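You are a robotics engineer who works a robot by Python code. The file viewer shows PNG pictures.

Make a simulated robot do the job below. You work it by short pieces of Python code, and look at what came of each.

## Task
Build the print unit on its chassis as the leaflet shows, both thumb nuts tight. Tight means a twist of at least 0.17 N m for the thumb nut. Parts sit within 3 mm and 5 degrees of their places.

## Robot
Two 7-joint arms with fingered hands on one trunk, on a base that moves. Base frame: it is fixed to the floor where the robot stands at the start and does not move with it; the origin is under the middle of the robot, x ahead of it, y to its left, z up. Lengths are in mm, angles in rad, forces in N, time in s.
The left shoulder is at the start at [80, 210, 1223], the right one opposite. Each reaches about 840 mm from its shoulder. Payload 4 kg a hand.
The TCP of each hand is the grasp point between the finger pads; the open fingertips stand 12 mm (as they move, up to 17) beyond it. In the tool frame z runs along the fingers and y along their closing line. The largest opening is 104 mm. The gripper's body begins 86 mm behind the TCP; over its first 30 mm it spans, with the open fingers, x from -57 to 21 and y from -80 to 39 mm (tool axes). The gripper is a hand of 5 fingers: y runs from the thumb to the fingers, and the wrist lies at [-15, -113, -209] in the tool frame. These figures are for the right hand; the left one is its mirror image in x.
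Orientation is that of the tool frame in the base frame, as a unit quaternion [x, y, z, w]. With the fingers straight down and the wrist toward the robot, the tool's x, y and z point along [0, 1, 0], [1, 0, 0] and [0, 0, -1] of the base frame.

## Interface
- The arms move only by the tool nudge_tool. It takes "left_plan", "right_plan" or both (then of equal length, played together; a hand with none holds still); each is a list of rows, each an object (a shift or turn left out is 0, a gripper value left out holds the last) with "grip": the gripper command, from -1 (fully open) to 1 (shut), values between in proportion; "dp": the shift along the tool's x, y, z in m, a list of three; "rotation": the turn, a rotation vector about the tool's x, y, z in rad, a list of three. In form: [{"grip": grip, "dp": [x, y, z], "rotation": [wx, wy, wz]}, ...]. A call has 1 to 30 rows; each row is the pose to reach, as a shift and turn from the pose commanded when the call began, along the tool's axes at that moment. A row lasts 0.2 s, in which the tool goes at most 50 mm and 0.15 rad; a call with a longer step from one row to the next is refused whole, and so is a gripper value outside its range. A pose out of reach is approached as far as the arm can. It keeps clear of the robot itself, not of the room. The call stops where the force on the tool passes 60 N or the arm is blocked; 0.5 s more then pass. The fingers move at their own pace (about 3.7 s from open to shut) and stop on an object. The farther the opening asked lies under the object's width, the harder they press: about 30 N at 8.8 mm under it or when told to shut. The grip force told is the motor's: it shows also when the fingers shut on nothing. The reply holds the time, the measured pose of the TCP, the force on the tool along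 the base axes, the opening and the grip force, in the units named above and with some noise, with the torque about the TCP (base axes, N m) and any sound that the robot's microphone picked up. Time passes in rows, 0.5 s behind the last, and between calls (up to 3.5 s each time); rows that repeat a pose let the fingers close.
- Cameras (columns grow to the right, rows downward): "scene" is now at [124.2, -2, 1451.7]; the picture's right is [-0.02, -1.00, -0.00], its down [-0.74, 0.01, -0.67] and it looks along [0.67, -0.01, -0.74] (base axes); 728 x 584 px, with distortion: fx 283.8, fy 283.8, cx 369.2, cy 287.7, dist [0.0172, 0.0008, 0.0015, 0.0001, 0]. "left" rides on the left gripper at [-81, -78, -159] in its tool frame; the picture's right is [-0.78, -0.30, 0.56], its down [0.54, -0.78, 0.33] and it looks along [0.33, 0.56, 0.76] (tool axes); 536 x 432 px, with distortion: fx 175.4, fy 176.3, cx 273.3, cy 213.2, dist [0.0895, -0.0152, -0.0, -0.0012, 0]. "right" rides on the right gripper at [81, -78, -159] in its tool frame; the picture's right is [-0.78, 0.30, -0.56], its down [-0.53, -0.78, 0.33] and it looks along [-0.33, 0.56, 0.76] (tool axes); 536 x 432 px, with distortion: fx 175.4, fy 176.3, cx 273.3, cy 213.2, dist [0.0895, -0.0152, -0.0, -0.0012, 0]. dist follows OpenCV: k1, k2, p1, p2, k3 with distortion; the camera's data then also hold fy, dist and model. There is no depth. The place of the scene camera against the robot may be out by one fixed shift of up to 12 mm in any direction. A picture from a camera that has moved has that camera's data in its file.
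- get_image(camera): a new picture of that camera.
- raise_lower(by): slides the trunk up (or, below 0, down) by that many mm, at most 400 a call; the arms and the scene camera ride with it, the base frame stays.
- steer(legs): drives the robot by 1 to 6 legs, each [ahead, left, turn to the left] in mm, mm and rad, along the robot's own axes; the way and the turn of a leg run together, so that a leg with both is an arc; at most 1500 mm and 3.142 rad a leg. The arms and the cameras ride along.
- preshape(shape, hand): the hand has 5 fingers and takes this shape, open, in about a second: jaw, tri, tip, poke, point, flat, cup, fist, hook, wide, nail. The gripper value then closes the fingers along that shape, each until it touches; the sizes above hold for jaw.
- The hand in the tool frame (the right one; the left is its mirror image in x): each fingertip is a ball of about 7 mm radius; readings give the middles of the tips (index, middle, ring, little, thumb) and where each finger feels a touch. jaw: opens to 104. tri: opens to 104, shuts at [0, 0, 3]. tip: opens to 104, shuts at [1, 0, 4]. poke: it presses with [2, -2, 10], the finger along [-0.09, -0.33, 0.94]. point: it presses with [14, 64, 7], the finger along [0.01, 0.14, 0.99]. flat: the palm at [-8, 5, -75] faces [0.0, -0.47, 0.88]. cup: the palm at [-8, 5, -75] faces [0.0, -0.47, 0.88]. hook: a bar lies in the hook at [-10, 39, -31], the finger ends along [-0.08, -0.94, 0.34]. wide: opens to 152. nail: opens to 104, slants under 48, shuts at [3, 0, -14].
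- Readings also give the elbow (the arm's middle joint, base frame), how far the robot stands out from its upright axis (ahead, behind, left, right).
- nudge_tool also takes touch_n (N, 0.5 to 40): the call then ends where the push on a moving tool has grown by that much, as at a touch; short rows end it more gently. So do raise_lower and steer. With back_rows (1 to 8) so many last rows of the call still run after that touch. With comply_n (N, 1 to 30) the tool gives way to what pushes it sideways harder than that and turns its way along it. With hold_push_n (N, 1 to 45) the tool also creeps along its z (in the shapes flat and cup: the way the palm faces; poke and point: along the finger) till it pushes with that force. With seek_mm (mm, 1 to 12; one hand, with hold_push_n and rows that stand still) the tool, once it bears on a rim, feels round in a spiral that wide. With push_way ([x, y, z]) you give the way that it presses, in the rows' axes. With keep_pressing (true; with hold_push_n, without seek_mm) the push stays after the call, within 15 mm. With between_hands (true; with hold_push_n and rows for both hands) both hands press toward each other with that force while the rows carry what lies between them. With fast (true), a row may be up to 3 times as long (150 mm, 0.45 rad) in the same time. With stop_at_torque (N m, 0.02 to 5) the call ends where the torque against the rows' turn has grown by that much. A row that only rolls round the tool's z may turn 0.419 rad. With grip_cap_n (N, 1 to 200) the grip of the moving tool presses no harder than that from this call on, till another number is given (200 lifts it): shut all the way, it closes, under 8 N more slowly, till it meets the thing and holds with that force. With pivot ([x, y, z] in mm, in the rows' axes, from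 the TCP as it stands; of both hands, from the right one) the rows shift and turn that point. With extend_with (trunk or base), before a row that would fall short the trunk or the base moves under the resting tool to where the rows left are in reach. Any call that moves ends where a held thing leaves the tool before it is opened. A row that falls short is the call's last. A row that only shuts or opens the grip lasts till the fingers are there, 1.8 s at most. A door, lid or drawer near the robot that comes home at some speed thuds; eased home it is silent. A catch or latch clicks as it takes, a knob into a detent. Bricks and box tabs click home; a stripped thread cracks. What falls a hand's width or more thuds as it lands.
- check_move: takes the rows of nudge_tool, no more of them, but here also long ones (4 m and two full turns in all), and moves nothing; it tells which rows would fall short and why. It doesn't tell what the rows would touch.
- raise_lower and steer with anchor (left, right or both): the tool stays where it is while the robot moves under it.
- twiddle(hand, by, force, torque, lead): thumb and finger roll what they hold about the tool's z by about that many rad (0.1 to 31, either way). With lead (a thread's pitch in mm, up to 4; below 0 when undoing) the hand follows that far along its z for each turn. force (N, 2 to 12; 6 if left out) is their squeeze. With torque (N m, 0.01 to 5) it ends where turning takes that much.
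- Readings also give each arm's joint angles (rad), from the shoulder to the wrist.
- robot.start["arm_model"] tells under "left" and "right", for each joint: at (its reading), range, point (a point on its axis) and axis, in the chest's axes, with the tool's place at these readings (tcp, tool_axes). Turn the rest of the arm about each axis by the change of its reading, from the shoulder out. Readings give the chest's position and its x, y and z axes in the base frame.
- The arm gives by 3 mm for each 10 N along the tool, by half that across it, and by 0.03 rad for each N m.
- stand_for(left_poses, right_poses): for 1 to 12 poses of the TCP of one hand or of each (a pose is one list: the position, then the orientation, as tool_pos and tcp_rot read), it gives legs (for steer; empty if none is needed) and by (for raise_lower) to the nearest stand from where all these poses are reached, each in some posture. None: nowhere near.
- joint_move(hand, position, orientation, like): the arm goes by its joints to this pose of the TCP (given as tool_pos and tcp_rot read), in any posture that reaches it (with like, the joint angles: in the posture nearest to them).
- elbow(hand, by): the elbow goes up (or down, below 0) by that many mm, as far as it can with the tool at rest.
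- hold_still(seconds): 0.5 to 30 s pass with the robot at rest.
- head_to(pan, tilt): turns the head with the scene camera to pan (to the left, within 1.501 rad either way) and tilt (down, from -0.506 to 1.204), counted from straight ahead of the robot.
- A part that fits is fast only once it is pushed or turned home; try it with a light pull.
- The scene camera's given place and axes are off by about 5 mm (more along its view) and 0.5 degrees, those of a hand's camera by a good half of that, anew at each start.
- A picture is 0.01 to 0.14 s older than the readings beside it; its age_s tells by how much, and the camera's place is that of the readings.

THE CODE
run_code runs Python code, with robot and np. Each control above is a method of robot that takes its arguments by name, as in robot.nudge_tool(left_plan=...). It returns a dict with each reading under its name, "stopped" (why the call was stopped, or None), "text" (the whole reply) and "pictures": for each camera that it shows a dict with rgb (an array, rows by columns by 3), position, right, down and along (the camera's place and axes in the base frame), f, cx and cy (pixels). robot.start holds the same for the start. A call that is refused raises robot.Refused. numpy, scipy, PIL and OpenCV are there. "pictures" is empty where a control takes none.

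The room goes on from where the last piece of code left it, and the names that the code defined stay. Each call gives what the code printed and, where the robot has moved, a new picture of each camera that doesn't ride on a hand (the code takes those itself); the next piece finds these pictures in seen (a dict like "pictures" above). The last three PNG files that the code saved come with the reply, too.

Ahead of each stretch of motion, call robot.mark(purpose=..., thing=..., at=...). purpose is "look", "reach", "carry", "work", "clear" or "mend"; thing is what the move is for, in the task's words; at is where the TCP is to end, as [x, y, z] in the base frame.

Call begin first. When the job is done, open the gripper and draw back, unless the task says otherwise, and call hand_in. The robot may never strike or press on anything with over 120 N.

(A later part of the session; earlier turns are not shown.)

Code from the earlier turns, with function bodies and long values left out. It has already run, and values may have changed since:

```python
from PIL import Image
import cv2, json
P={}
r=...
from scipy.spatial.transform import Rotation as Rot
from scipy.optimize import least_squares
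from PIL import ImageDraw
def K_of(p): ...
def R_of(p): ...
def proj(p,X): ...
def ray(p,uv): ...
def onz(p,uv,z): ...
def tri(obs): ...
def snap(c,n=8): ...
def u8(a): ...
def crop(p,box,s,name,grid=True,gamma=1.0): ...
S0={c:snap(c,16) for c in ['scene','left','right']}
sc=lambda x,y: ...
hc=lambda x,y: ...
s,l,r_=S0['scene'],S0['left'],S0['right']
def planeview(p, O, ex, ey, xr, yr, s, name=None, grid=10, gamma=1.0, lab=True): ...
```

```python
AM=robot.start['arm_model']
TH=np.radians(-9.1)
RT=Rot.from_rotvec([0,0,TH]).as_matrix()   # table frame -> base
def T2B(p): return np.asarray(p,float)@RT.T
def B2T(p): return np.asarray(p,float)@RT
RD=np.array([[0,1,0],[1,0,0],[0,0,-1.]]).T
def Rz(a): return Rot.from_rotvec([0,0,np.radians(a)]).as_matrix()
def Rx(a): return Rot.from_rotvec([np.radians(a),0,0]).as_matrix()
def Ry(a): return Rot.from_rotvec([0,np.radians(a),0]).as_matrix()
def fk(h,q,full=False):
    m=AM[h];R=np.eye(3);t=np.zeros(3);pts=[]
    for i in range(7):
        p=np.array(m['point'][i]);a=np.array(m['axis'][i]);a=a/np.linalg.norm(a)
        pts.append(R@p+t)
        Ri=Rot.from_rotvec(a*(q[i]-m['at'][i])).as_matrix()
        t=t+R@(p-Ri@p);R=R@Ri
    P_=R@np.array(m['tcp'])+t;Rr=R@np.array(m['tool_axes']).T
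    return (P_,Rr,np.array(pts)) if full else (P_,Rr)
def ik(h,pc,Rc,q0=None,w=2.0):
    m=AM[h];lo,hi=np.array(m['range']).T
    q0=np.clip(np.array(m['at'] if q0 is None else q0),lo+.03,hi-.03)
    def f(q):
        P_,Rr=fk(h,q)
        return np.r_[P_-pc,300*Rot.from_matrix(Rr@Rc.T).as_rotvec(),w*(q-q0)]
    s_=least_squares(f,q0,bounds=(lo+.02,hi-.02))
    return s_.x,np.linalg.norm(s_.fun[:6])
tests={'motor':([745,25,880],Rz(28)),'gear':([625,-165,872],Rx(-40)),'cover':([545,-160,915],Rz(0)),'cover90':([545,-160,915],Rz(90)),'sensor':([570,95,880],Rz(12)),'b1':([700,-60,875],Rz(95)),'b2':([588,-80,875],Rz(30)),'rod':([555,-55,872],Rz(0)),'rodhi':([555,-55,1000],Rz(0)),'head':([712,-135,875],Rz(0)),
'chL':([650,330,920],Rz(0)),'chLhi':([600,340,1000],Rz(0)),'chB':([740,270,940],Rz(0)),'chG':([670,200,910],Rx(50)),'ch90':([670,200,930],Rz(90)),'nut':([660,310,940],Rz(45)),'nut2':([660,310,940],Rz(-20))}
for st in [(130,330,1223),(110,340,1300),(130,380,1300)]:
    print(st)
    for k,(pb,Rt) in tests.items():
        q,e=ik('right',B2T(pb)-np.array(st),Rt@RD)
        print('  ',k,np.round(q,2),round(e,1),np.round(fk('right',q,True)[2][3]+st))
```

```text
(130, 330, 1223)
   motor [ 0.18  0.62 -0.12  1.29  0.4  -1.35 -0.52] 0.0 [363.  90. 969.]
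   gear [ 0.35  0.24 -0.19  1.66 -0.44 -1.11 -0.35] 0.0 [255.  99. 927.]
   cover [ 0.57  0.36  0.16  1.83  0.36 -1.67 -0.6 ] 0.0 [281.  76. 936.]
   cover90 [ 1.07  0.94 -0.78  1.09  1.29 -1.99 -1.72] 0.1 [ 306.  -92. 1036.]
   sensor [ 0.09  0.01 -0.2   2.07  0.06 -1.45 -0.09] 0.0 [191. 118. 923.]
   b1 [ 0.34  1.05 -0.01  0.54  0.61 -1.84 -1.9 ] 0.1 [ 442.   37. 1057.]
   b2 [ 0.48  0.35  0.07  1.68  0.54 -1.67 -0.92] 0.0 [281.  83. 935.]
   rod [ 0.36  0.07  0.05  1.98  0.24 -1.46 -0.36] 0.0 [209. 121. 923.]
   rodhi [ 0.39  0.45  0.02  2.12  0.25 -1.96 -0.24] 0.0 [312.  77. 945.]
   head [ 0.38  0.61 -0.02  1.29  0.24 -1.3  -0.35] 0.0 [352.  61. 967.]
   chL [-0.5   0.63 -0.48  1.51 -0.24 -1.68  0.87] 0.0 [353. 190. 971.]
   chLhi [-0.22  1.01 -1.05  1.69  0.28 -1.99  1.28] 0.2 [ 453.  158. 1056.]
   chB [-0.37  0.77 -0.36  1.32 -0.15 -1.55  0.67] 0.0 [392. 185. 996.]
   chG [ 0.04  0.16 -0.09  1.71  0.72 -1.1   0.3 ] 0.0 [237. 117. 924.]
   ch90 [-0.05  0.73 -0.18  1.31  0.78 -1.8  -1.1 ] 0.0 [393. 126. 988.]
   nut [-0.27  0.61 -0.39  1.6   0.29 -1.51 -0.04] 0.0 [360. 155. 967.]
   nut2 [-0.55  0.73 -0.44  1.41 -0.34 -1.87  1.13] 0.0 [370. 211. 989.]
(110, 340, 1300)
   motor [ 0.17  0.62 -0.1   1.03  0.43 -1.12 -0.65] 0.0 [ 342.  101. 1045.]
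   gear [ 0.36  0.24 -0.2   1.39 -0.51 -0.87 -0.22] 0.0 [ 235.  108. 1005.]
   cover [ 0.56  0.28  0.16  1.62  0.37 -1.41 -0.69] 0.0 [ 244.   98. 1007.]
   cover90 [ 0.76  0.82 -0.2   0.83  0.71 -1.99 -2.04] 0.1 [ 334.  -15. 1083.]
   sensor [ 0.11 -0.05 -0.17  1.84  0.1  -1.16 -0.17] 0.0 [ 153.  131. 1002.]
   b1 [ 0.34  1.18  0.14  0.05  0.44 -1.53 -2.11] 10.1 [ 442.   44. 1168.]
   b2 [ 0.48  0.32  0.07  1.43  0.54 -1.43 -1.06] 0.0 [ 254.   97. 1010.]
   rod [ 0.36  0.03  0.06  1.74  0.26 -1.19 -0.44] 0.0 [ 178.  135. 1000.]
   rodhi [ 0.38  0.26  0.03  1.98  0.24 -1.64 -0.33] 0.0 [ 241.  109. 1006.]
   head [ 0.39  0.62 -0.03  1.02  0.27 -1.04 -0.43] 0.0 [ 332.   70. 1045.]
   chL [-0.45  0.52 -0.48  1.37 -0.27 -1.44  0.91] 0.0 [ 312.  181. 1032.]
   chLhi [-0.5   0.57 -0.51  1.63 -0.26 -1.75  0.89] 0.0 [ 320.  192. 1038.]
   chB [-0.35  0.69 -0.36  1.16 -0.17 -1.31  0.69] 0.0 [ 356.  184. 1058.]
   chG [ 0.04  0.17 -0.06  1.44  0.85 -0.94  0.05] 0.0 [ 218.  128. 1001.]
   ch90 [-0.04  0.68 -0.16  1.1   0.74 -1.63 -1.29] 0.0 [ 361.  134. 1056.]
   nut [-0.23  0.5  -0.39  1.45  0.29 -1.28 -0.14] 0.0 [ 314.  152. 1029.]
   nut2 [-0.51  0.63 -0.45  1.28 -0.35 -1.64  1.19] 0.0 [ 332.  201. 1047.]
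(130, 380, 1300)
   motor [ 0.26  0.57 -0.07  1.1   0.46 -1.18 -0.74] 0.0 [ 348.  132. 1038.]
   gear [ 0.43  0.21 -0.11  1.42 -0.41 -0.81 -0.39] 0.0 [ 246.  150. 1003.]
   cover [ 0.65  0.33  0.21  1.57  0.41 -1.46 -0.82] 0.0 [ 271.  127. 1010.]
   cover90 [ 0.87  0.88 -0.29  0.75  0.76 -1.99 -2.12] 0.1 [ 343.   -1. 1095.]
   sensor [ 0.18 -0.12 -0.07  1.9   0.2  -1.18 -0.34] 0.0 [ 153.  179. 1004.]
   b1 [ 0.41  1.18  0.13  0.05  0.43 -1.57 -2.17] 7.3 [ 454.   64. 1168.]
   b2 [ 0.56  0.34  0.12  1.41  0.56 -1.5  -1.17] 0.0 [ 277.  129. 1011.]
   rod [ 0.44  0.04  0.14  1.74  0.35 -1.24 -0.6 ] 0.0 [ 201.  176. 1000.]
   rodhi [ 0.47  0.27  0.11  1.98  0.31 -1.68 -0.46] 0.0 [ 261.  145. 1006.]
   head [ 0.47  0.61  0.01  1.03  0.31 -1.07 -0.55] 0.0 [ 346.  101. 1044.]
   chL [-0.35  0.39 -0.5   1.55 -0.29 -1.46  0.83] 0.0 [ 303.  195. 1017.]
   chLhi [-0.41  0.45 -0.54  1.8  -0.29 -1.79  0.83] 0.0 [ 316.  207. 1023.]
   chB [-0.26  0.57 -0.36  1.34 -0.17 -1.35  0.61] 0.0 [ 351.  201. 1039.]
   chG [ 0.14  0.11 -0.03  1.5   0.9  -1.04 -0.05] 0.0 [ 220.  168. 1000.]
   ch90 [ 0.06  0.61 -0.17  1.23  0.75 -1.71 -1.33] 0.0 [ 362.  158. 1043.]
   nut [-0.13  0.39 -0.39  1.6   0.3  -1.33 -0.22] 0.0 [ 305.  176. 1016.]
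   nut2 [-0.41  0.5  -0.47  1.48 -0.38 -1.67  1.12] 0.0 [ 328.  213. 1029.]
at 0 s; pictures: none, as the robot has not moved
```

```python
LAST=[robot.start]
def upd(r,show=True):
    LAST[0]=r
    if show: stat()
    return r
def pose(h,r=None):
    r=r or LAST[0]
    return np.array(r[h+'_tool_pos'],float),Rot.from_quat(r[h+'_tcp_rot']).as_matrix()
def stat(hs=('right',)):
    r=LAST[0]
    for h in hs:
        p,R=pose(h)
        print(h,'T',np.round(B2T(p),1),'rot',np.round(np.degrees(Rot.from_matrix(RT.T@R@RD.T).as_rotvec()),1),'F',np.round(B2T(r[h+'_wrist_force']),1),'M',np.round(B2T(r[h+'_moment']),2),'w',r[h+'_width'],'g',r[h+'_grip_force'],'stop',r['stopped'],'t',r['clock'])
    ex={k:v for k,v in r.items() if k not in robot.start}
    if ex: print('   ',ex)
tb=T2B([140,350,0])
a=Rot.from_rotvec([0,0,-TH/2]).as_matrix()@tb
robot.mark(purpose='reach',thing='print unit parts and chassis',at=list(T2B([708,111,1089])))
r=upd(robot.steer(legs=[[float(a[0]),float(a[1]),float(TH)]]))
print(r['text'])
S1={c:snap(c,16) for c in ['scene','left','right']}
crop(S1['left'],(0,0,536,432),2.5,'a.png');crop(S1['right'],(0,0,536,432),2.5,'b.png')
```

```text
right T [ 707.6  107.6 1088.2] rot [ 0.1  0.2 -0.1] F [0.4 0.5 0.7] M [-0.03  0.05 -0.01] w 103.8 g 0.2 stop None t 2.8
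clock: 2.8
left_tool_pos: [769.8, 407.8, 1125.4]
left_tcp_rot: [0.762, 0.648, -0.001, -0.001]
left_wrist_force: [-0.2, 0.3, -0.2]
left_moment: [-0.02, -0.01, 0.01]
left_width: 103.7
left_grip_force: 0.0
left_shape: jaw
left_fingertips: [[-5.9, 58.0, 2.5], [11.2, 59.2, 3.8], [28.1, 59.3, 0.2], [42.7, 57.2, -19.6], [0.2, -58.7, 2.2]]
left_joint angles: [-0.3, 1.087, 0.333, 1.655, -0.353, -2.016, -0.227]
left_elbow: [531.7, 394.7, 1065.0]
right_tool_pos: [715.7, -5.7, 1088.2]
right_tcp_rot: [0.762, 0.648, 0.0, -0.002]
right_wrist_force: [0.5, 0.4, 0.7]
right_moment: [-0.02, 0.05, -0.01]
right_width: 103.8
right_grip_force: 0.2
right_shape: jaw
right_fingertips: [[5.4, 56.9, 2.5], [-11.2, 59.2, 4.0], [-27.7, 59.0, 0.1], [-43.3, 57.4, -18.9], [-0.8, -58.8, 2.7]]
right_joint angles: [0.19, 0.958, -0.099, 1.635, 0.157, -1.939, 0.0]
right_elbow: [458.4, 17.5, 1033.5]
trunk travel left (down, up): [-598.0, 242.0]
robot x, y, heading: [189.6, 318.9, -0.162]
stands out: [645.0, 270.0, 291.0, 306.0]
chest position: [196.7, 319.4, 1222.1]
chest axes: [[0.9872, -0.1591, -0.0037], [0.1591, 0.9873, -0.0002], [0.0036, -0.0004, 1.0]]
head pan, tilt: [-0.016, 0.831]
at 3 s; pictures: scene, a.png, b.png
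```

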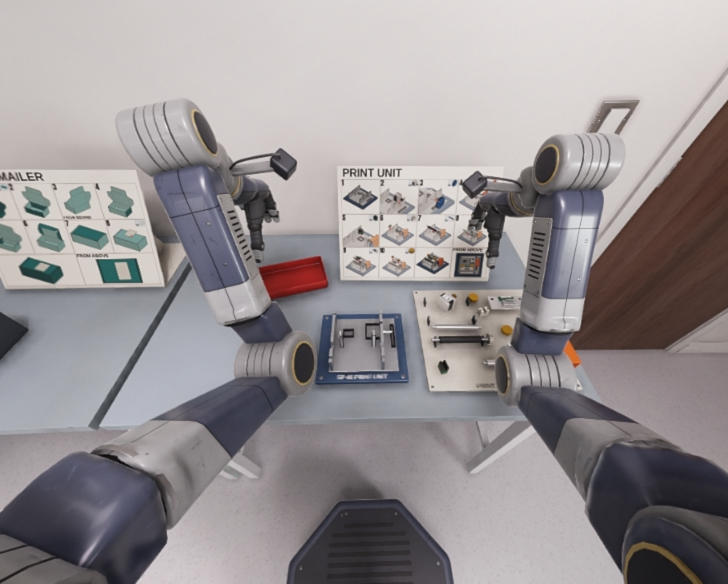

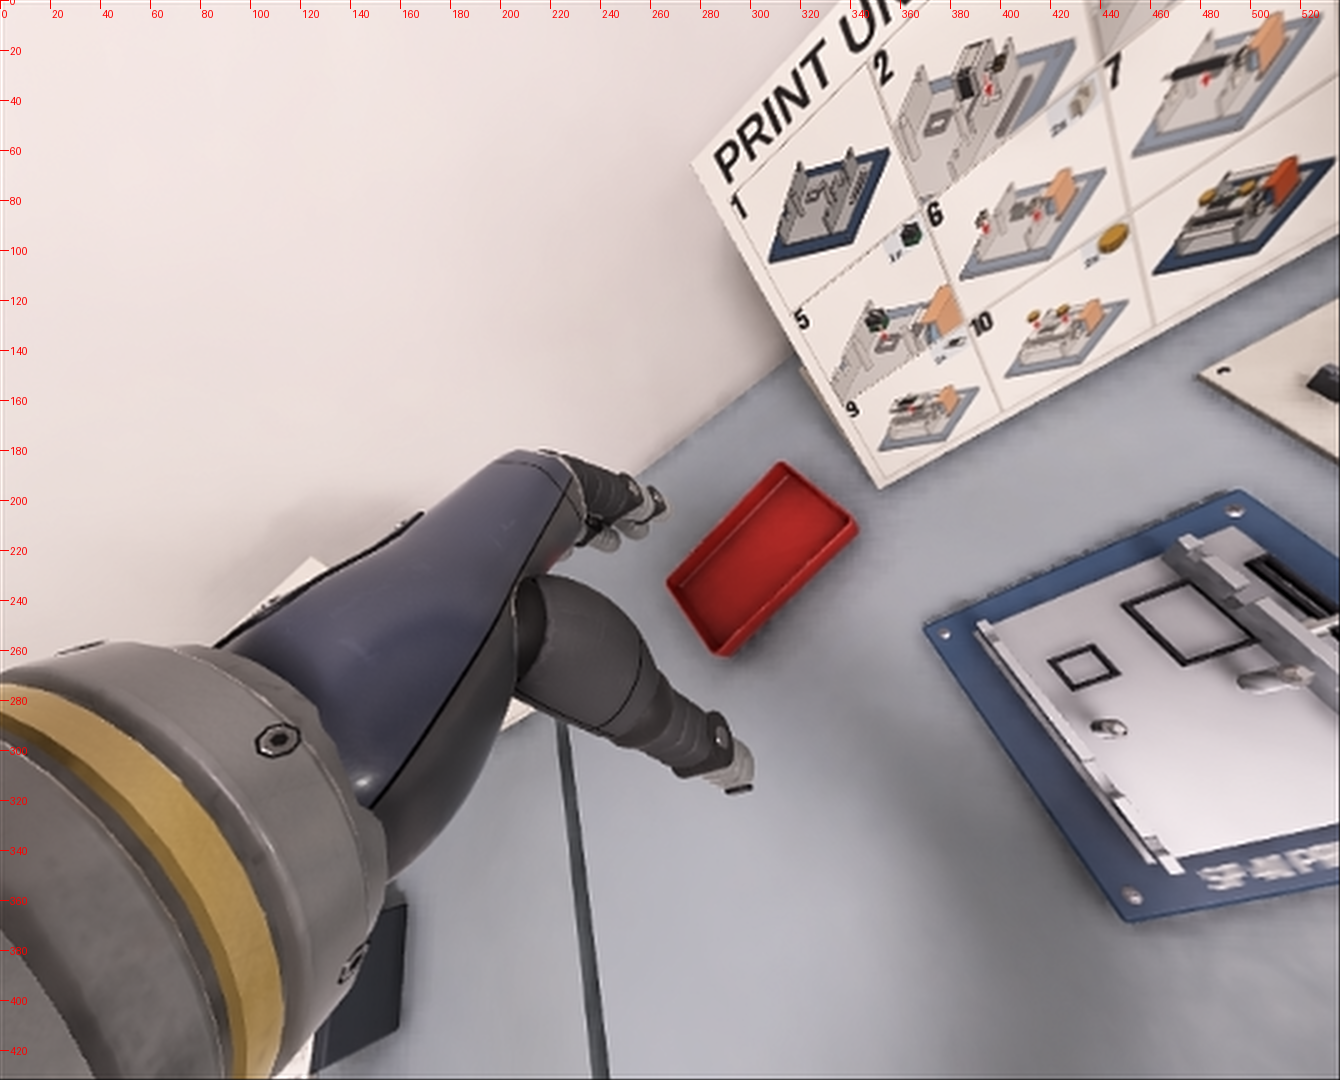

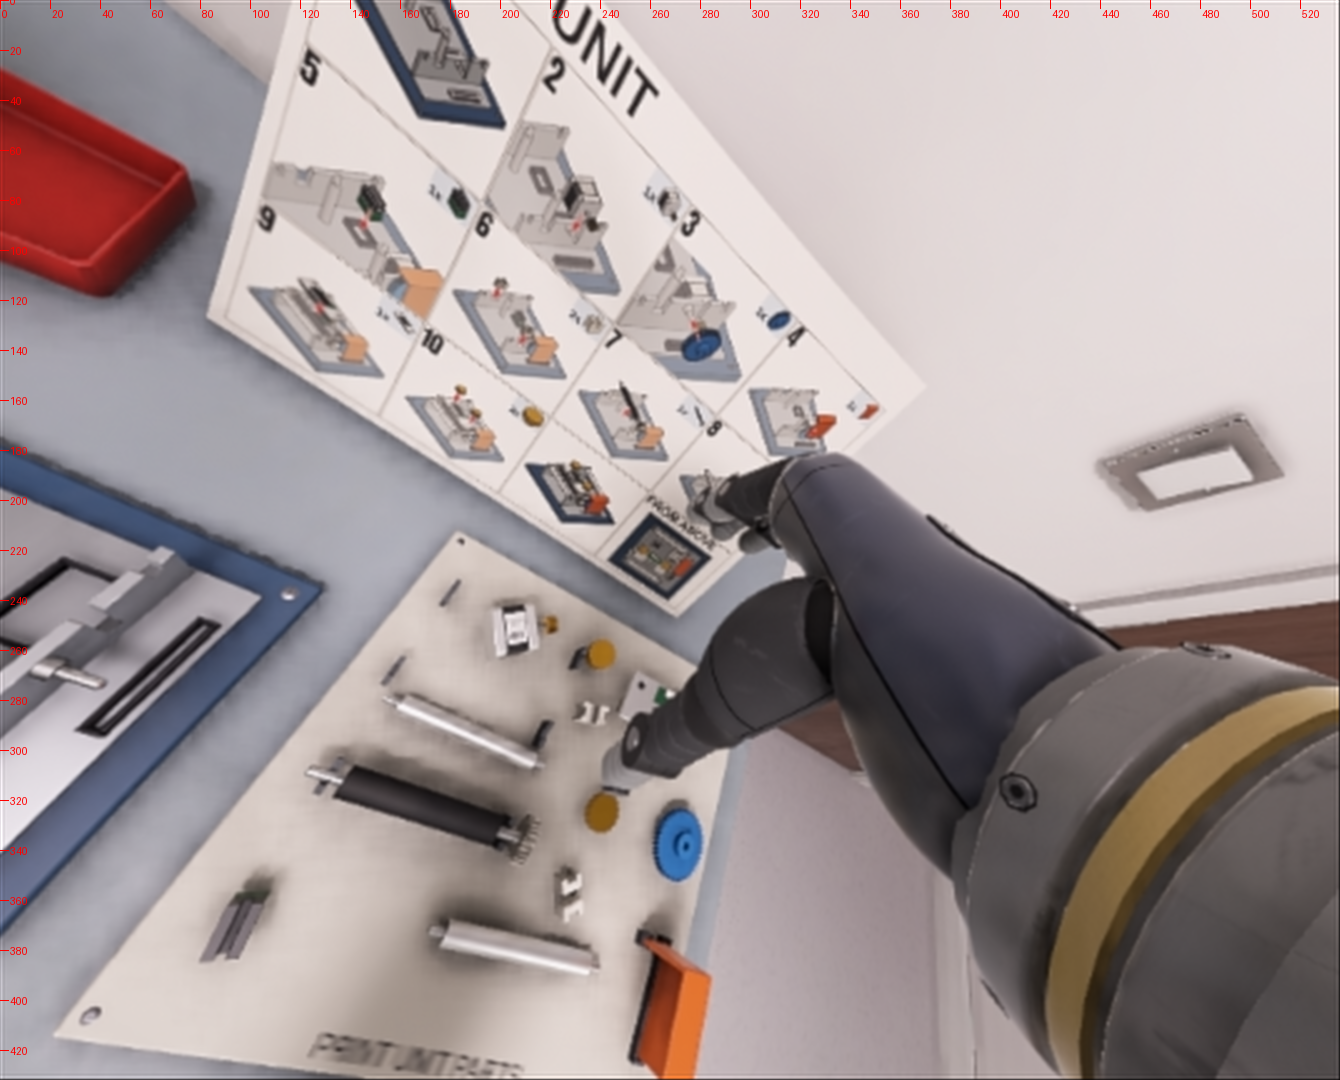

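```python
def toT(p):
    q=dict(p)
    for k in ['position','right','down','along']: q[k]=B2T(p[k])
    return q
V0={c:toT(S0[c]) for c in S0};V1={c:toT(S1[c]) for c in S1}
h2=lambda x,y:np.array([x/2.5,y/2.5])
TL=tri([(V0['scene'],sc(241,90)),(V0['left'],hc(497,245)),(V1['left'],h2(690,161))]);print(TL)
TR=tri([(V0['scene'],sc(948,137)),(V0['right'],hc(778,117)),(V1['right'],h2(925,385))]);print(TR)
BL=tri([(V0['left'],hc(663,474)),(V1['left'],h2(880,489)),(V1['right'],h2(207,317))]);print(BL)
BR=tri([(V0['left'],hc(1027,272)),(V0['right'],hc(551,408)),(V1['right'],h2(676,617))]);print(BR)
LO=BL[0];Lex=np.array([0,-1.,0]);Ley=((BL[0]+BR[0])-(TL[0]+TR[0]));Ley[1]=0;print(np.linalg.norm(Ley)/2);Ley/=np.linalg.norm(Ley);print(Ley)
planeview(V1['right'],LO,Lex,Ley,(0,425),(-290,0),3.5,'a.png',0)
planeview(V1['left'],LO,Lex,Ley,(0,425),(-290,0),3.5,'b.png',0)
crop(V1['scene'],(305,300,420,395),11,'c.png')
```

```text
(array([ 976.025,  411.078, 1127.551]), [array([ 0.9, -1.4]), array([-0.1,  1.7]), array([0.7, 0.9])])
(array([ 961.372,   -7.518, 1125.03 ]), [array([1.5, 0.5]), array([-0.6, -2.3]), array([-0.6, -0.4])])
(array([831.987, 417.489, 861.864]), [array([0.3, 0.2]), array([ 0.2, -0.1]), array([-0.5, -1. ])])
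(array([815.292,  -4.297, 863.249]), [array([ 1.3, -0.4]), array([-0.5, -0.1]), array([-0.1, -0.7])])
300.9942773903377
[-0.482  0.    -0.876]
at 3 s; pictures: a.png, b.png, c.png
```

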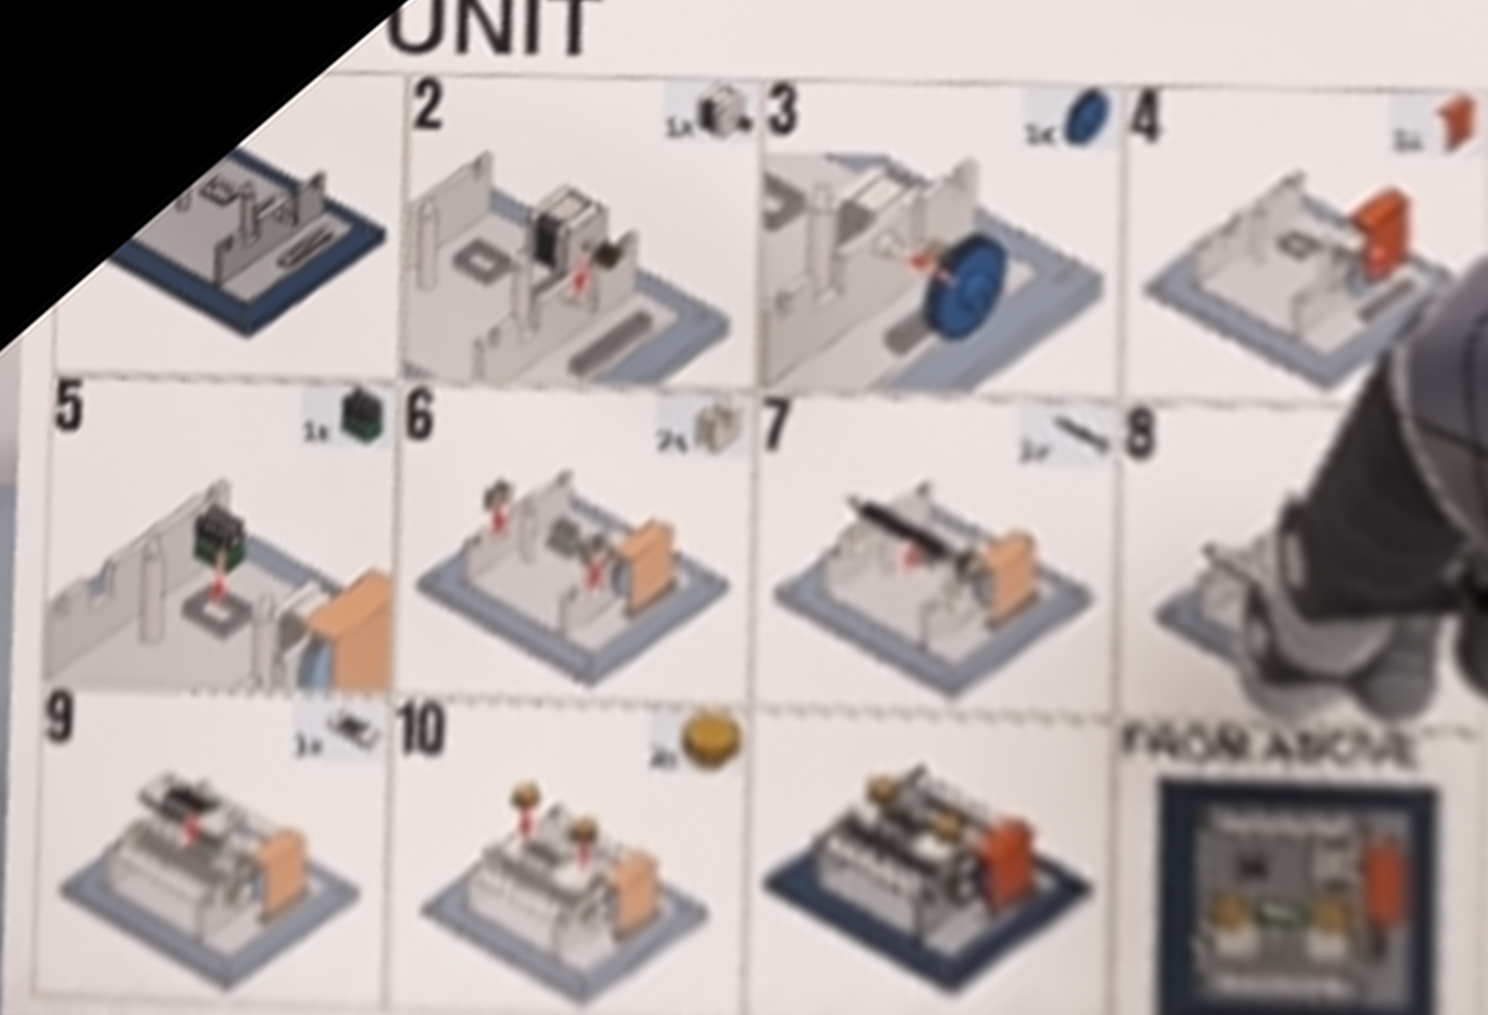

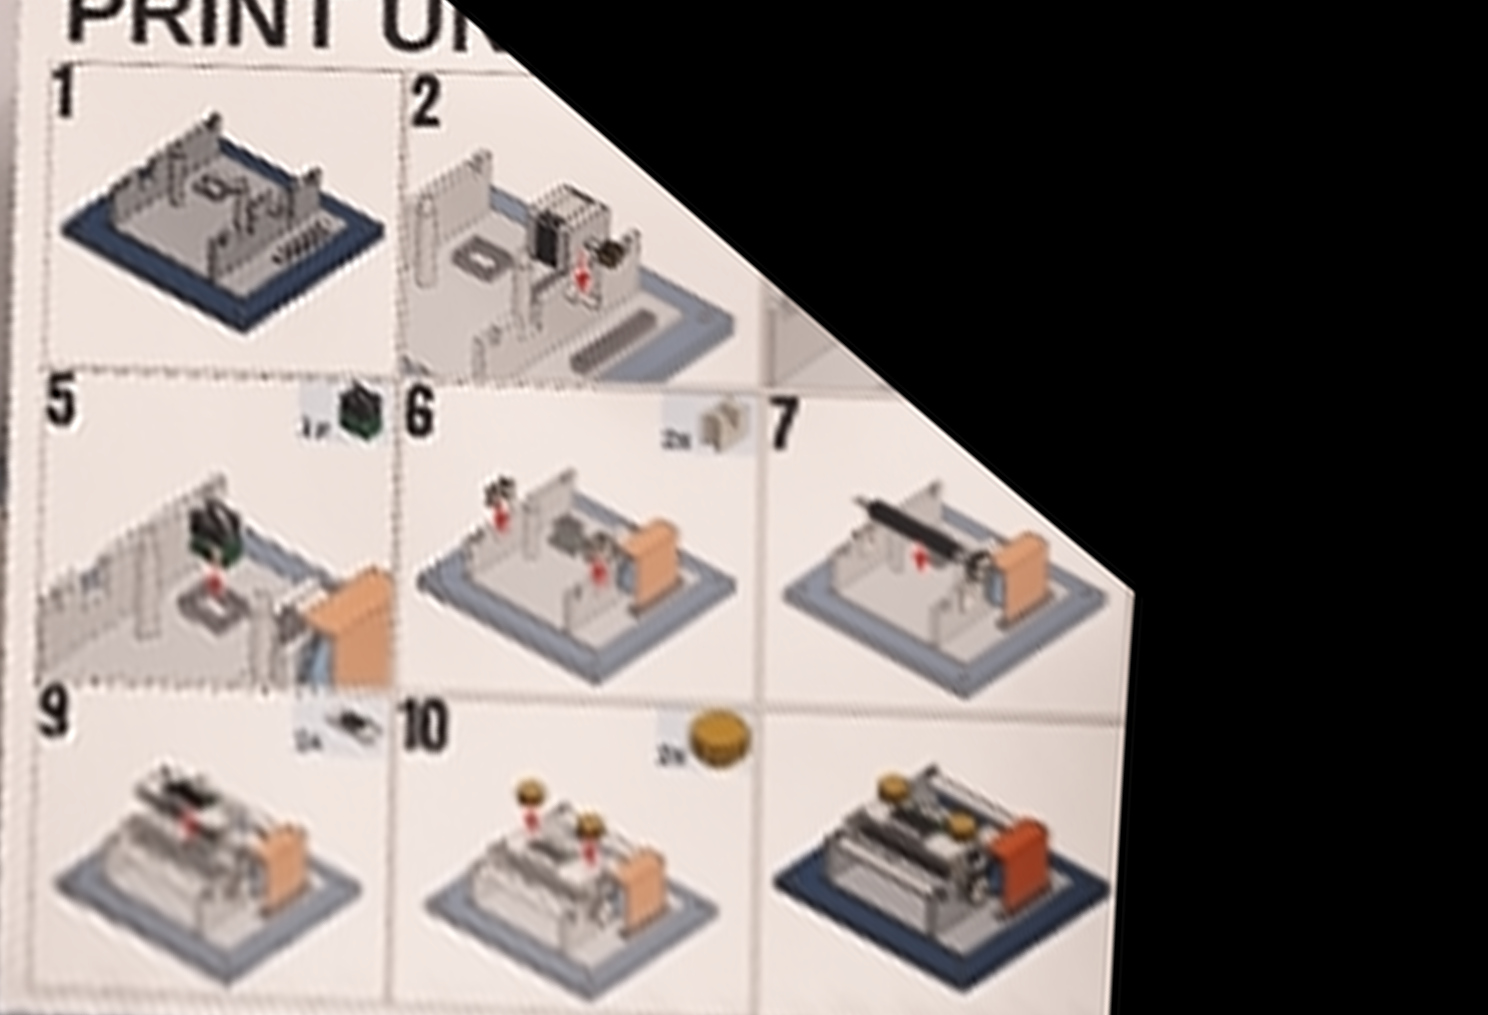

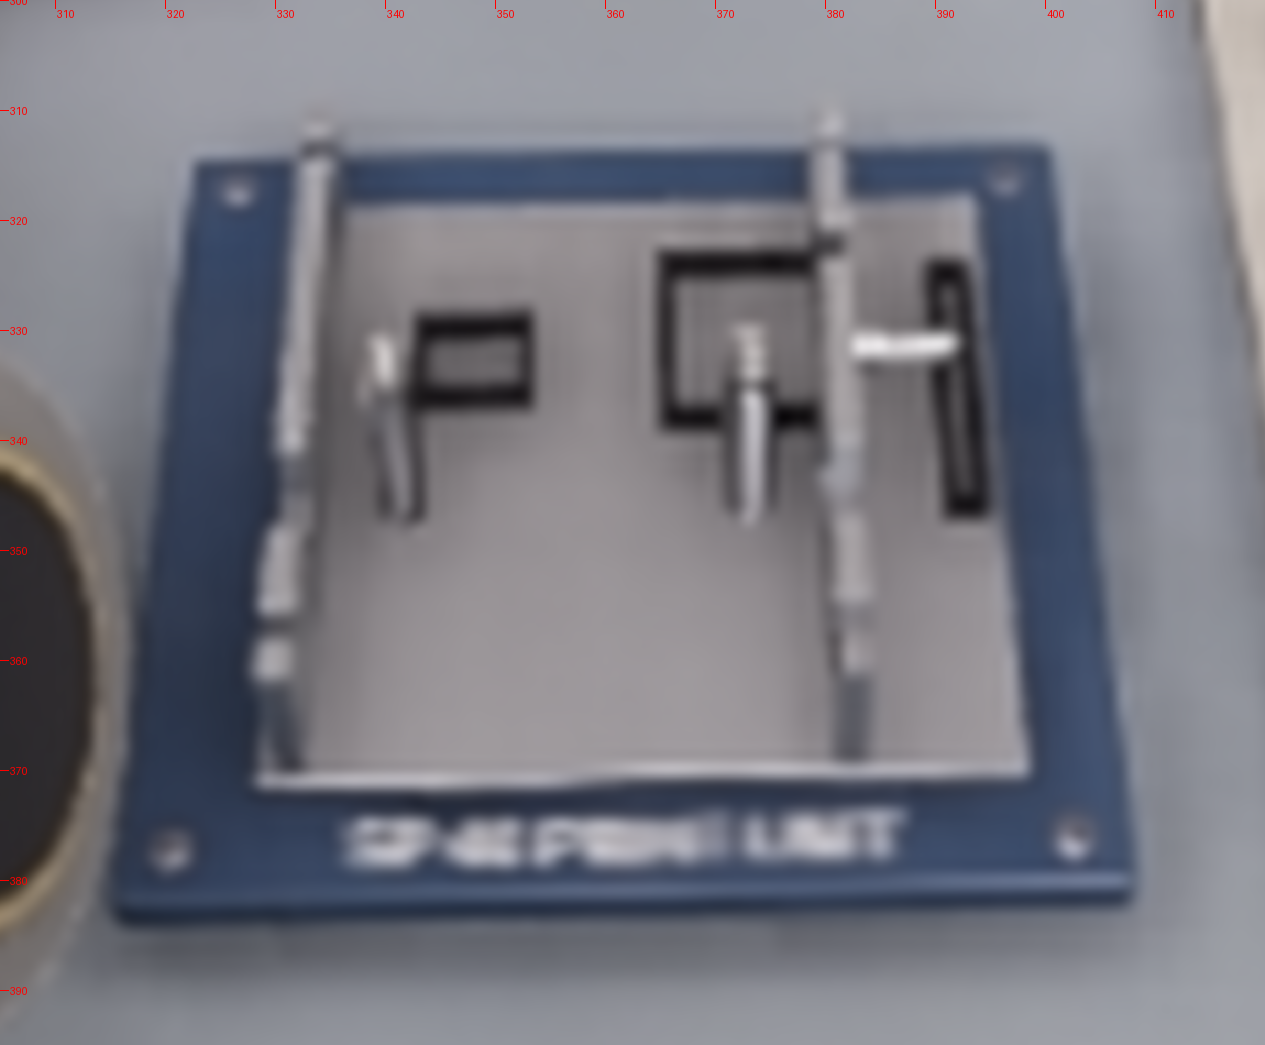

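```python
from scipy.spatial.transform import Slerp
from scipy.ndimage import gaussian_filter1d, gaussian_filter, map_coordinates
CAM={'left':np.array([-81,-78,-159.]),'right':np.array([81,-78,-159.])}
def tpose(h,r=None):
    p,R=pose(h,r);return B2T(p),RT.T@R
def chestT():
    r=LAST[0];return B2T(r['chest position']),RT.T@np.array(r['chest axes']).T
def ikT(h,p,R,q0=None):
    c,Rc=chestT()
    q,e=ik(h,Rc.T@(np.asarray(p,float)-c),Rc.T@R,LAST[0][h+'_joint angles'] if q0 is None else q0)
    return q,e,fk(h,q,True)[2]@Rc.T+c
def path(p0,R0,wps,v=40,w=0.12,blend=25,nmin=2):
    # wps: list of (pos,R) in the table frame; returns poses per row, corners rounded, eased
    Ps=[np.asarray(p0,float)]+[np.asarray(a[0],float) for a in wps];Rs=[R0]+[a[1] for a in wps]
    L=[max(np.linalg.norm(Ps[i+1]-Ps[i])/v,np.linalg.norm(Rot.from_matrix(Rs[i].T@Rs[i+1]).as_rotvec())/w,1e-3) for i in range(len(wps))]
    S=np.r_[0,np.cumsum(L)];sl=Slerp(S,Rot.from_matrix(np.array(Rs)))
    n=max(nmin,int(np.ceil(S[-1]+1.2)))
    sp=np.ones(n)
    if n>=3: sp[0]=.5;sp[-1]=.35
    ts=np.cumsum(sp)/sp.sum()*S[-1];out=[]
    for t in ts:
        t=min(t,S[-1]);b=min(blend/v,t,S[-1]-t);tt=np.linspace(t-b,t+b,9).clip(0,S[-1])
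        p=np.array([np.interp(tt,S,np.array(Ps)[:,k]).mean() for k in range(3)])
        out.append((p,sl(tt).mean().as_matrix()))
    return out
def mkrows(p0,R0,poses,grip=None):
    rows=[]
    for i,(p,R) in enumerate(poses):
        d={'dp':[float(x) for x in R0.T@(p-p0)/1000],'rotation':[float(x) for x in Rot.from_matrix(R0.T@R).as_rotvec()]}
        if grip is not None: d['grip']=float(grip[i] if hasattr(grip,'__len__') else grip)
        rows.append(d)
    return rows
def go(h,wps,grip=None,v=40,w=0.12,blend=25,hold=0,check=False,nmin=2,**kw):
    p0,R0=tpose(h)
    ps=path(p0,R0,wps,v,w,blend,nmin);ps+= [ps[-1]]*hold
    rows=mkrows(p0,R0,ps,grip)
    if check:
        r=robot.check_move(**{h+'_plan':rows});print(len(rows),r['text']);return r
    r=upd(robot.nudge_tool(**{h+'_plan':rows},**kw),False);stat((h,));return r
def mark(purpose,thing,at): robot.mark(purpose=purpose,thing=thing,at=[float(x) for x in T2B(at)])
def camat(h,p,R):
    p0,R0=tpose(h);q=dict(toT(robot.get_image(camera=h)['pictures'][h]))
    D=R@R0.T
    q['position']=D@(q['position']-p0)+p
    for k in ['right','down','along']: q[k]=D@q[k]
    return q
CH=np.array([[u,v,z] for u in (545,685) for v in (280,435) for z in (870,935)]+[[615,360,980]])
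for C,Rr in [([620,590,1060],Rz(-75)@RD),([640,590,1060],Rz(-85)@Ry(-15)@RD),([640,590,1050],Rz(-80)@Ry(-20)@RD),([590,450,1140],Rz(-45)@Ry(0)@RD)]:
    p=np.array(C)-Rr@CAM['left']
    q,e,pts=ikT('left',p,Rr)
    print(p,q,e,pts[3],pts[5]);print(proj(camat('left',p,Rr),CH).round().T)
```

```text
[718.428 535.622 901.   ] [-0.052  0.887  0.501  1.016  0.274 -1.839 -1.514] 0.03410391854682963 [ 440.602  535.436 1018.784] [ 703.5    649.095 1110.24 ]
[[381. 376. 436. 450. 288. 266. 302. 276. 308.]
 [ 31. -42. 108.  32. 101.  63. 173. 143.  -1.]]
[730.845 481.008 926.606] [-0.074  0.992  0.633  0.827  0.391 -1.878 -1.651] 0.04636716433770318 [ 460.72   526.8   1044.312] [ 731.447  645.443 1099.358]
[[380. 368. 458. 458. 303. 284. 325. 300. 321.]
 [107.  64. 154.  93. 162. 135. 220. 191.  89.]]
[741.94  478.328 927.266] [-0.074  0.977  0.695  0.828  0.436 -1.824 -1.628] 0.0474634580659377 [ 458.371  525.96  1041.315] [ 725.701  656.413 1085.092]
[[412. 402. 505. 509. 322. 304. 340. 314. 346.]
 [106.  59. 158.  85. 162. 134. 223. 190.  84.]]
[702.43  452.121 981.   ] [-0.33   0.797  0.446  1.489  0.158 -1.782 -0.781] 0.016273998374622352 [408.244 482.946 999.478] [ 632.759  542.962 1190.235]
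[[501. 534. 474. 500. 357. 348. 329. 312. 394.]
 [155. 107. 300. 303. 160. 133. 252. 243. 170.]]
at 3 s; pictures: none, as the robot has not moved
```

```python
print(tri([(V1['scene'],(305+382/11,300+335/11)),(V0['left'],(240+24.8,180+66))]))
print(tri([(V1['scene'],(305+318/11,300+122/11)),(V0['left'],(240+21,180+44))]))
VIEWS=[]
def look(cs=('left','right'),n=None,tag=''):
    out=[]
    for c in cs:
        p=toT(snap(c,n or {'left':16,'right':32,'scene':3}[c]));p['cam']=c;p['tag']=tag
        if c!='scene':
            rs=[robot.get_image(camera=c) for i in range(6)]
            ps=[tpose(c,r) if c+'_tool_pos' in r else tpose(c) for r in rs]
            p['tp']=np.mean([a[0] for a in ps],0);p['tR']=Rot.from_matrix(np.array([a[1] for a in ps])).mean().as_matrix()
            p['tsd']=np.std([a[0] for a in ps],0)
        p['id']=len(VIEWS);VIEWS.append(p);out.append(p)
    print('views',[(p['id'],p['cam']) for p in out])
    return out
for V,r in ((V0,robot.start),(V1,LAST[0])):
    for c in V:
        p=V[c];p['cam']=c;p['id']=len(VIEWS);p['tag']='';VIEWS.append(p)
        if c!='scene': p['tp'],p['tR']=tpose(c,r)
Rr=Rz(-55)@Ry(-4)@RD;p=np.array([585,440,1150])-Rr@CAM['left'];print(p)
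go('left',[(p,Rr)],check=True)
mark('look','chassis',p)
go('left',[(p,Rr)],grip=0.7)
a,=look(('left',));print(a['tp'],a['tsd'],a['tR'].T@(a['position']-a['tp']))
crop(a,(0,0,536,432),2.5,'a.png');crop(a,(300,90,536,330),6,'b.png')
print(robot.get_image(camera='left').keys())
```

```text
(array([603.343, 401.707, 941.921]), [array([0.1, 0.2]), array([-0.1, -0.1])])
(array([681.357, 422.567, 911.185]), [array([-0.2, -0.6]), array([0.4, 0.4])])
[702.343 413.636 996.828]
10 every row is in reach
left fingertips at the last pose, as now bent (base frame): [[778.0, 243.0, 999.0], [793.0, 250.0, 998.0], [809.0, 257.0, 1002.0], [820.0, 267.0, 1021.0], [732.0, 351.0, 992.0]]
left T [700.8 413.8 996. ] rot [ -1.9  -3.5 -54.8] F [ 0.4 -0.3  0.6] M [ 0.03  0.   -0.03] w 16.0 g 0.1 stop None t 5.8
    {"left joints allow a turn about the tool's z of": [1.745, -3.142]}
views [(6, 'left')]
[700.768 413.841 996.   ] [0. 0. 0.] [ -83.06   -81.079 -161.224]
dict_keys(['stopped', 'text', 'taken', 'pictures'])
at 6 s; pictures: scene, a.png, b.png
```

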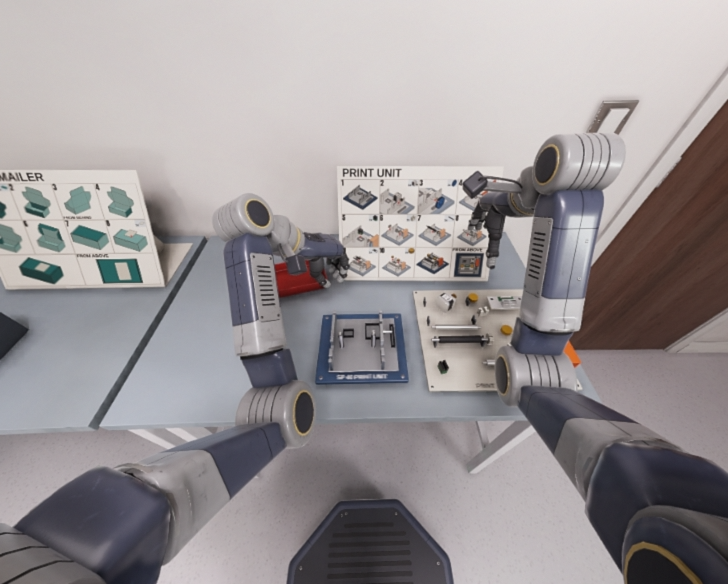

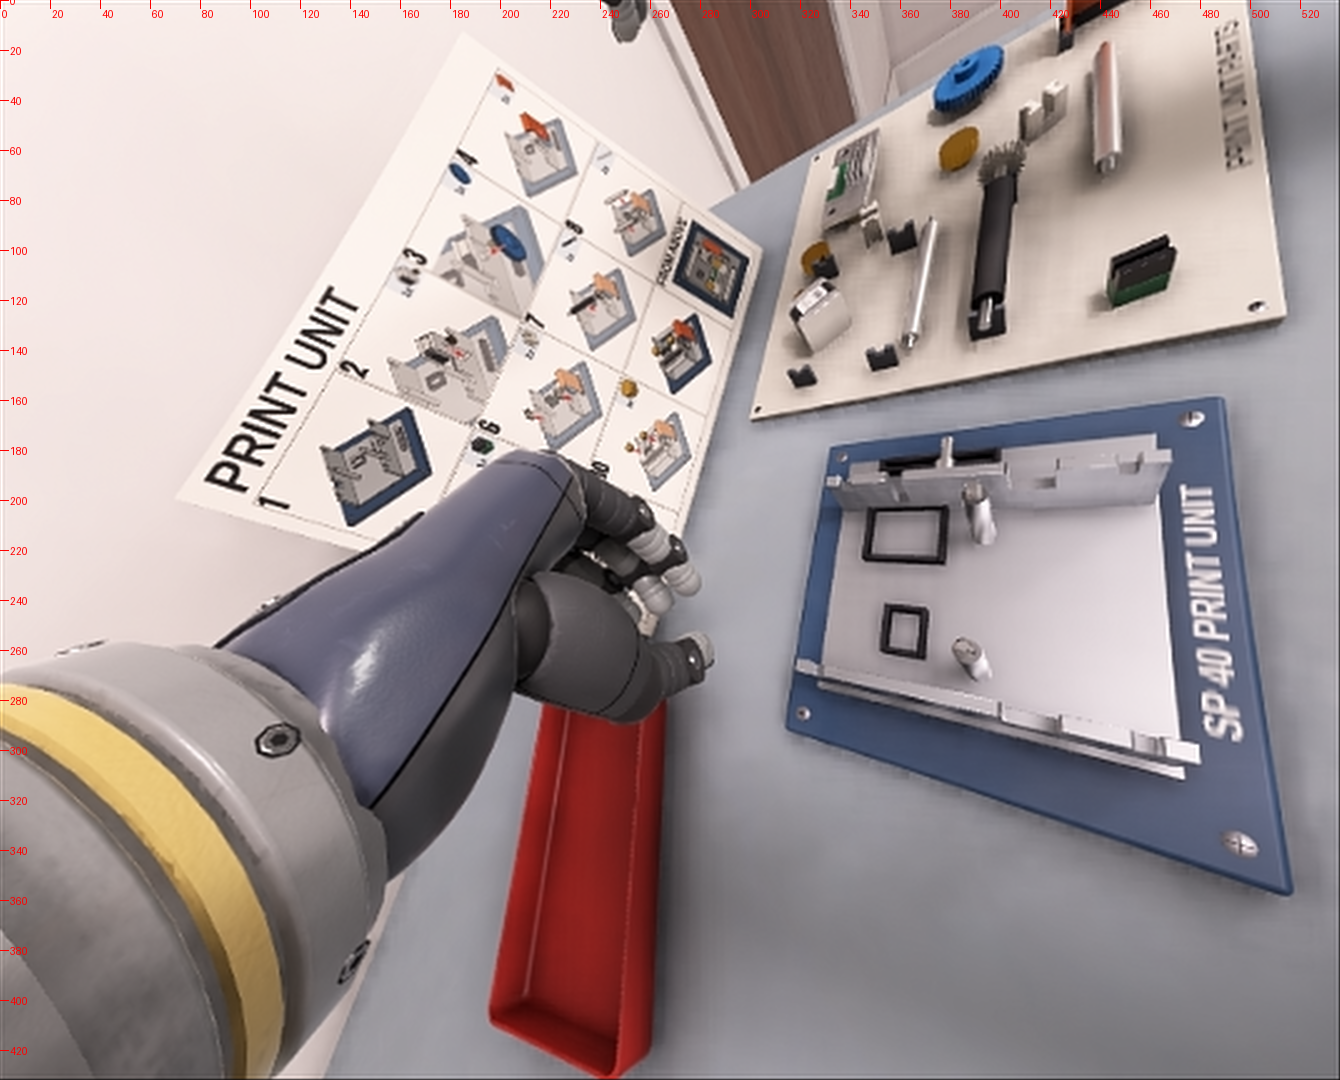

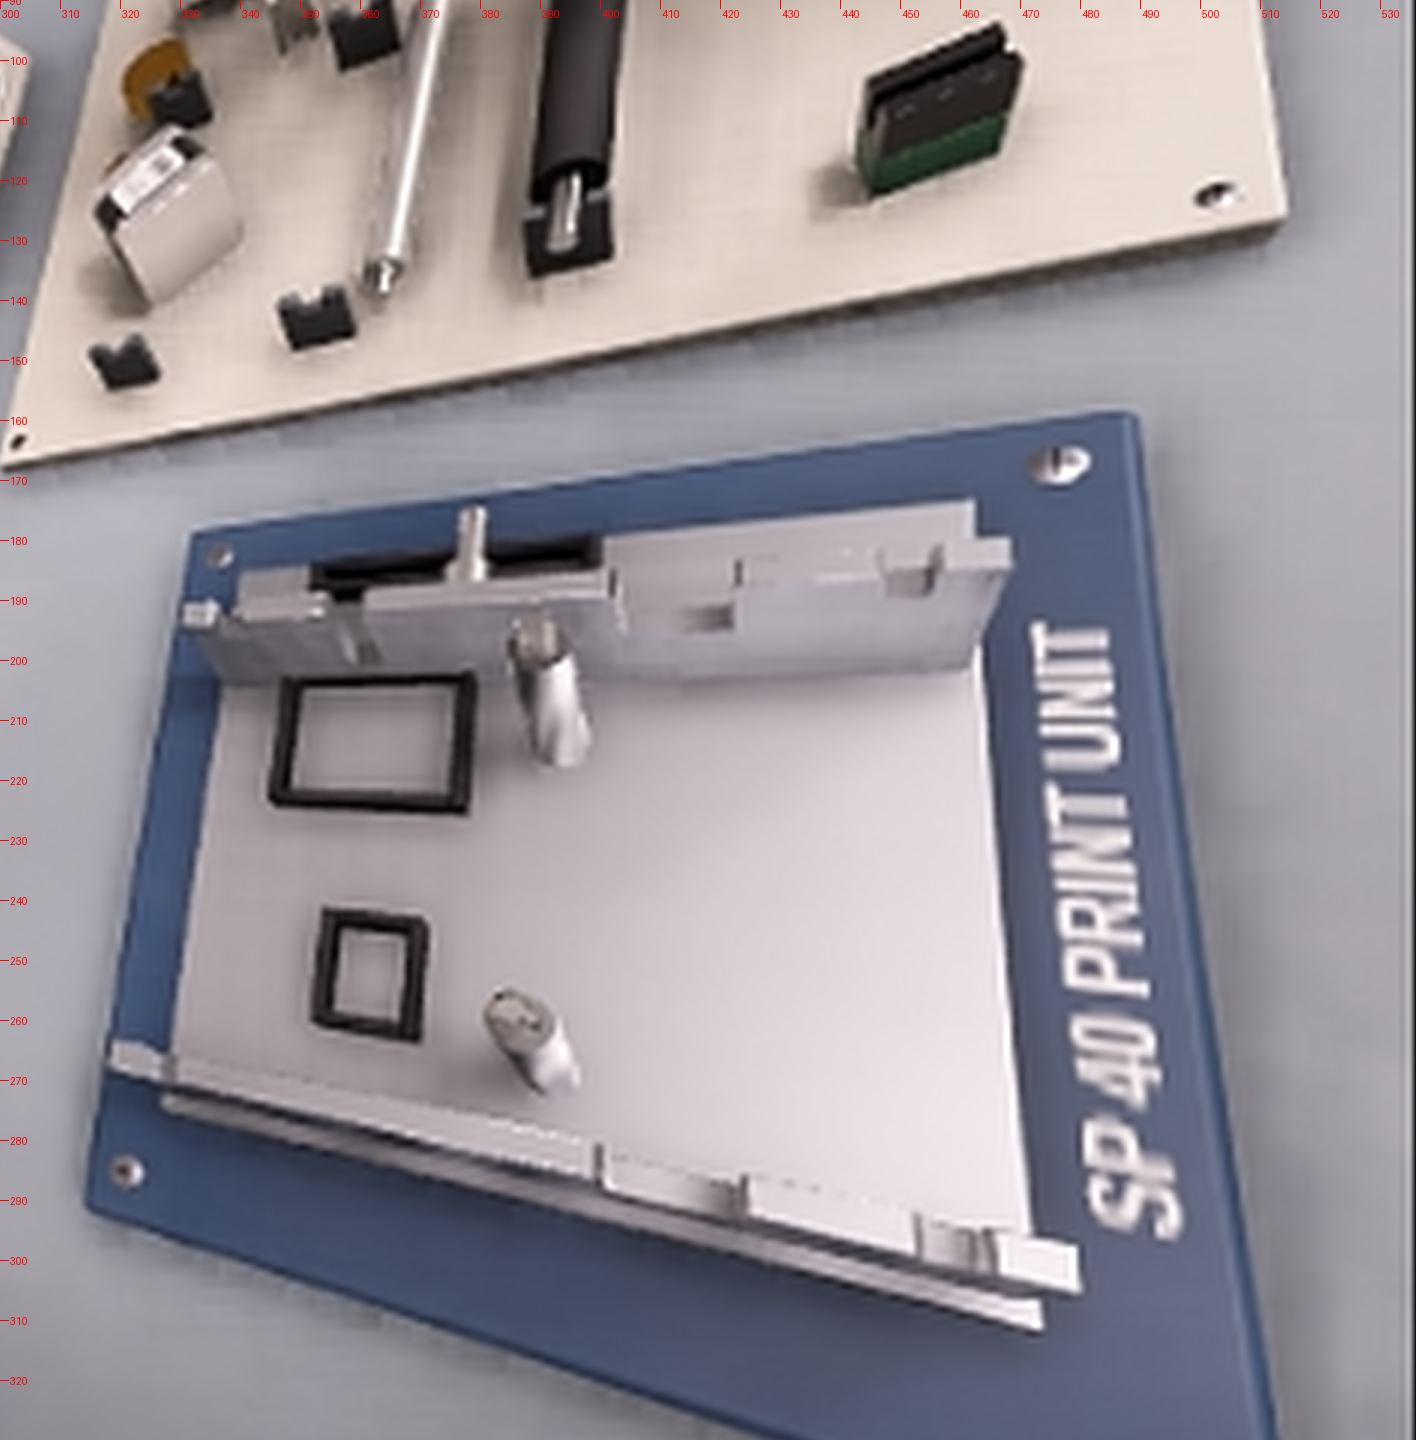

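```python
print(a['position'],robot.get_image(camera='left')['taken'])
for i in range(4):
    r=upd(robot.hold_still(seconds=0.5),False)
    for h in ('left','right'):
        tp,tR=tpose(h);c=toT(robot.get_image(camera=h)['pictures'][h])
        print(h,r['clock'],tp,c['position'],tR.T@(c['position']-tp),np.degrees(Rot.from_matrix(tR.T@R_of(c).T).as_rotvec()),r[h+'_wrist_force'],r['chest position'])
for p in VIEWS:
    if p['cam']!='scene': print(p['cam'],p['tR'].T@(p['position']-p['tp']),np.degrees(Rot.from_matrix(p['tR'].T@R_of(p).T).as_rotvec()))
```

```text
[ 580.153  441.006 1151.5  ] 
left 6.3 [700.752 413.939 995.9  ] [ 580.236  441.121 1151.4  ] [ -83.042  -80.723 -161.341] [ -38.609  -38.436 -143.606] [0.5, 0.0, 0.4] [194.8, 319.9, 1223.6]
right 6.3 [ 706.409  107.376 1089.1  ] [ 628.435  188.261 1249.1  ] [  80.896  -78.422 -159.776] [-38.538  38.544 143.551] [0.7, 0.3, 0.8] [194.8, 319.9, 1223.6]
left 6.8 [700.752 413.939 995.9  ] [ 580.236  441.121 1151.5  ] [ -83.042  -80.716 -161.441] [ -38.615  -38.436 -143.604] [-0.1, -0.3, 1.0] [194.8, 319.9, 1223.6]
right 6.8 [ 706.409  107.376 1089.1  ] [ 628.435  188.261 1249.1  ] [  80.896  -78.422 -159.776] [-38.54   38.545 143.55 ] [-0.2, -0.3, 0.9] [194.8, 319.9, 1223.6]
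left 7.3 [700.752 413.939 996.   ] [ 580.236  441.121 1151.5  ] [ -82.971  -81.035 -161.221] [ -38.626  -38.59  -143.598] [0.1, 0.2, 0.7] [194.8, 319.9, 1223.6]
right 7.3 [ 706.409  107.376 1089.1  ] [ 628.435  188.261 1249.1  ] [  80.896  -78.422 -159.776] [-38.539  38.547 143.549] [0.7, 0.3, 0.8] [194.8, 319.9, 1223.6]
left 7.8 [700.752 413.939 995.9  ] [ 580.236  441.121 1151.4  ] [ -82.971  -81.035 -161.221] [ -38.624  -38.585 -143.596] [-0.3, 0.9, 0.7] [194.8, 319.9, 1223.6]
right 7.8 [ 706.409  107.376 1089.1  ] [ 628.435  188.261 1249.1  ] [  80.896  -78.422 -159.776] [-38.54   38.545 143.55 ] [-0.2, 0.2, -0.2] [194.8, 319.9, 1223.6]
left [ -80.026  -78.926 -159.475] [ -38.745  -38.52  -143.582]
right [  81.936  -78.51  -159.374] [-38.592  38.462 143.761]
left [ -80.244  -79.288 -159.359] [ -38.67   -38.344 -143.71 ]
right [  81.864  -79.601 -160.247] [-38.581  38.572 143.543]
left [ -83.06   -81.079 -161.224] [ -38.66   -38.615 -143.58 ]
at 8 s; pictures: scene
```

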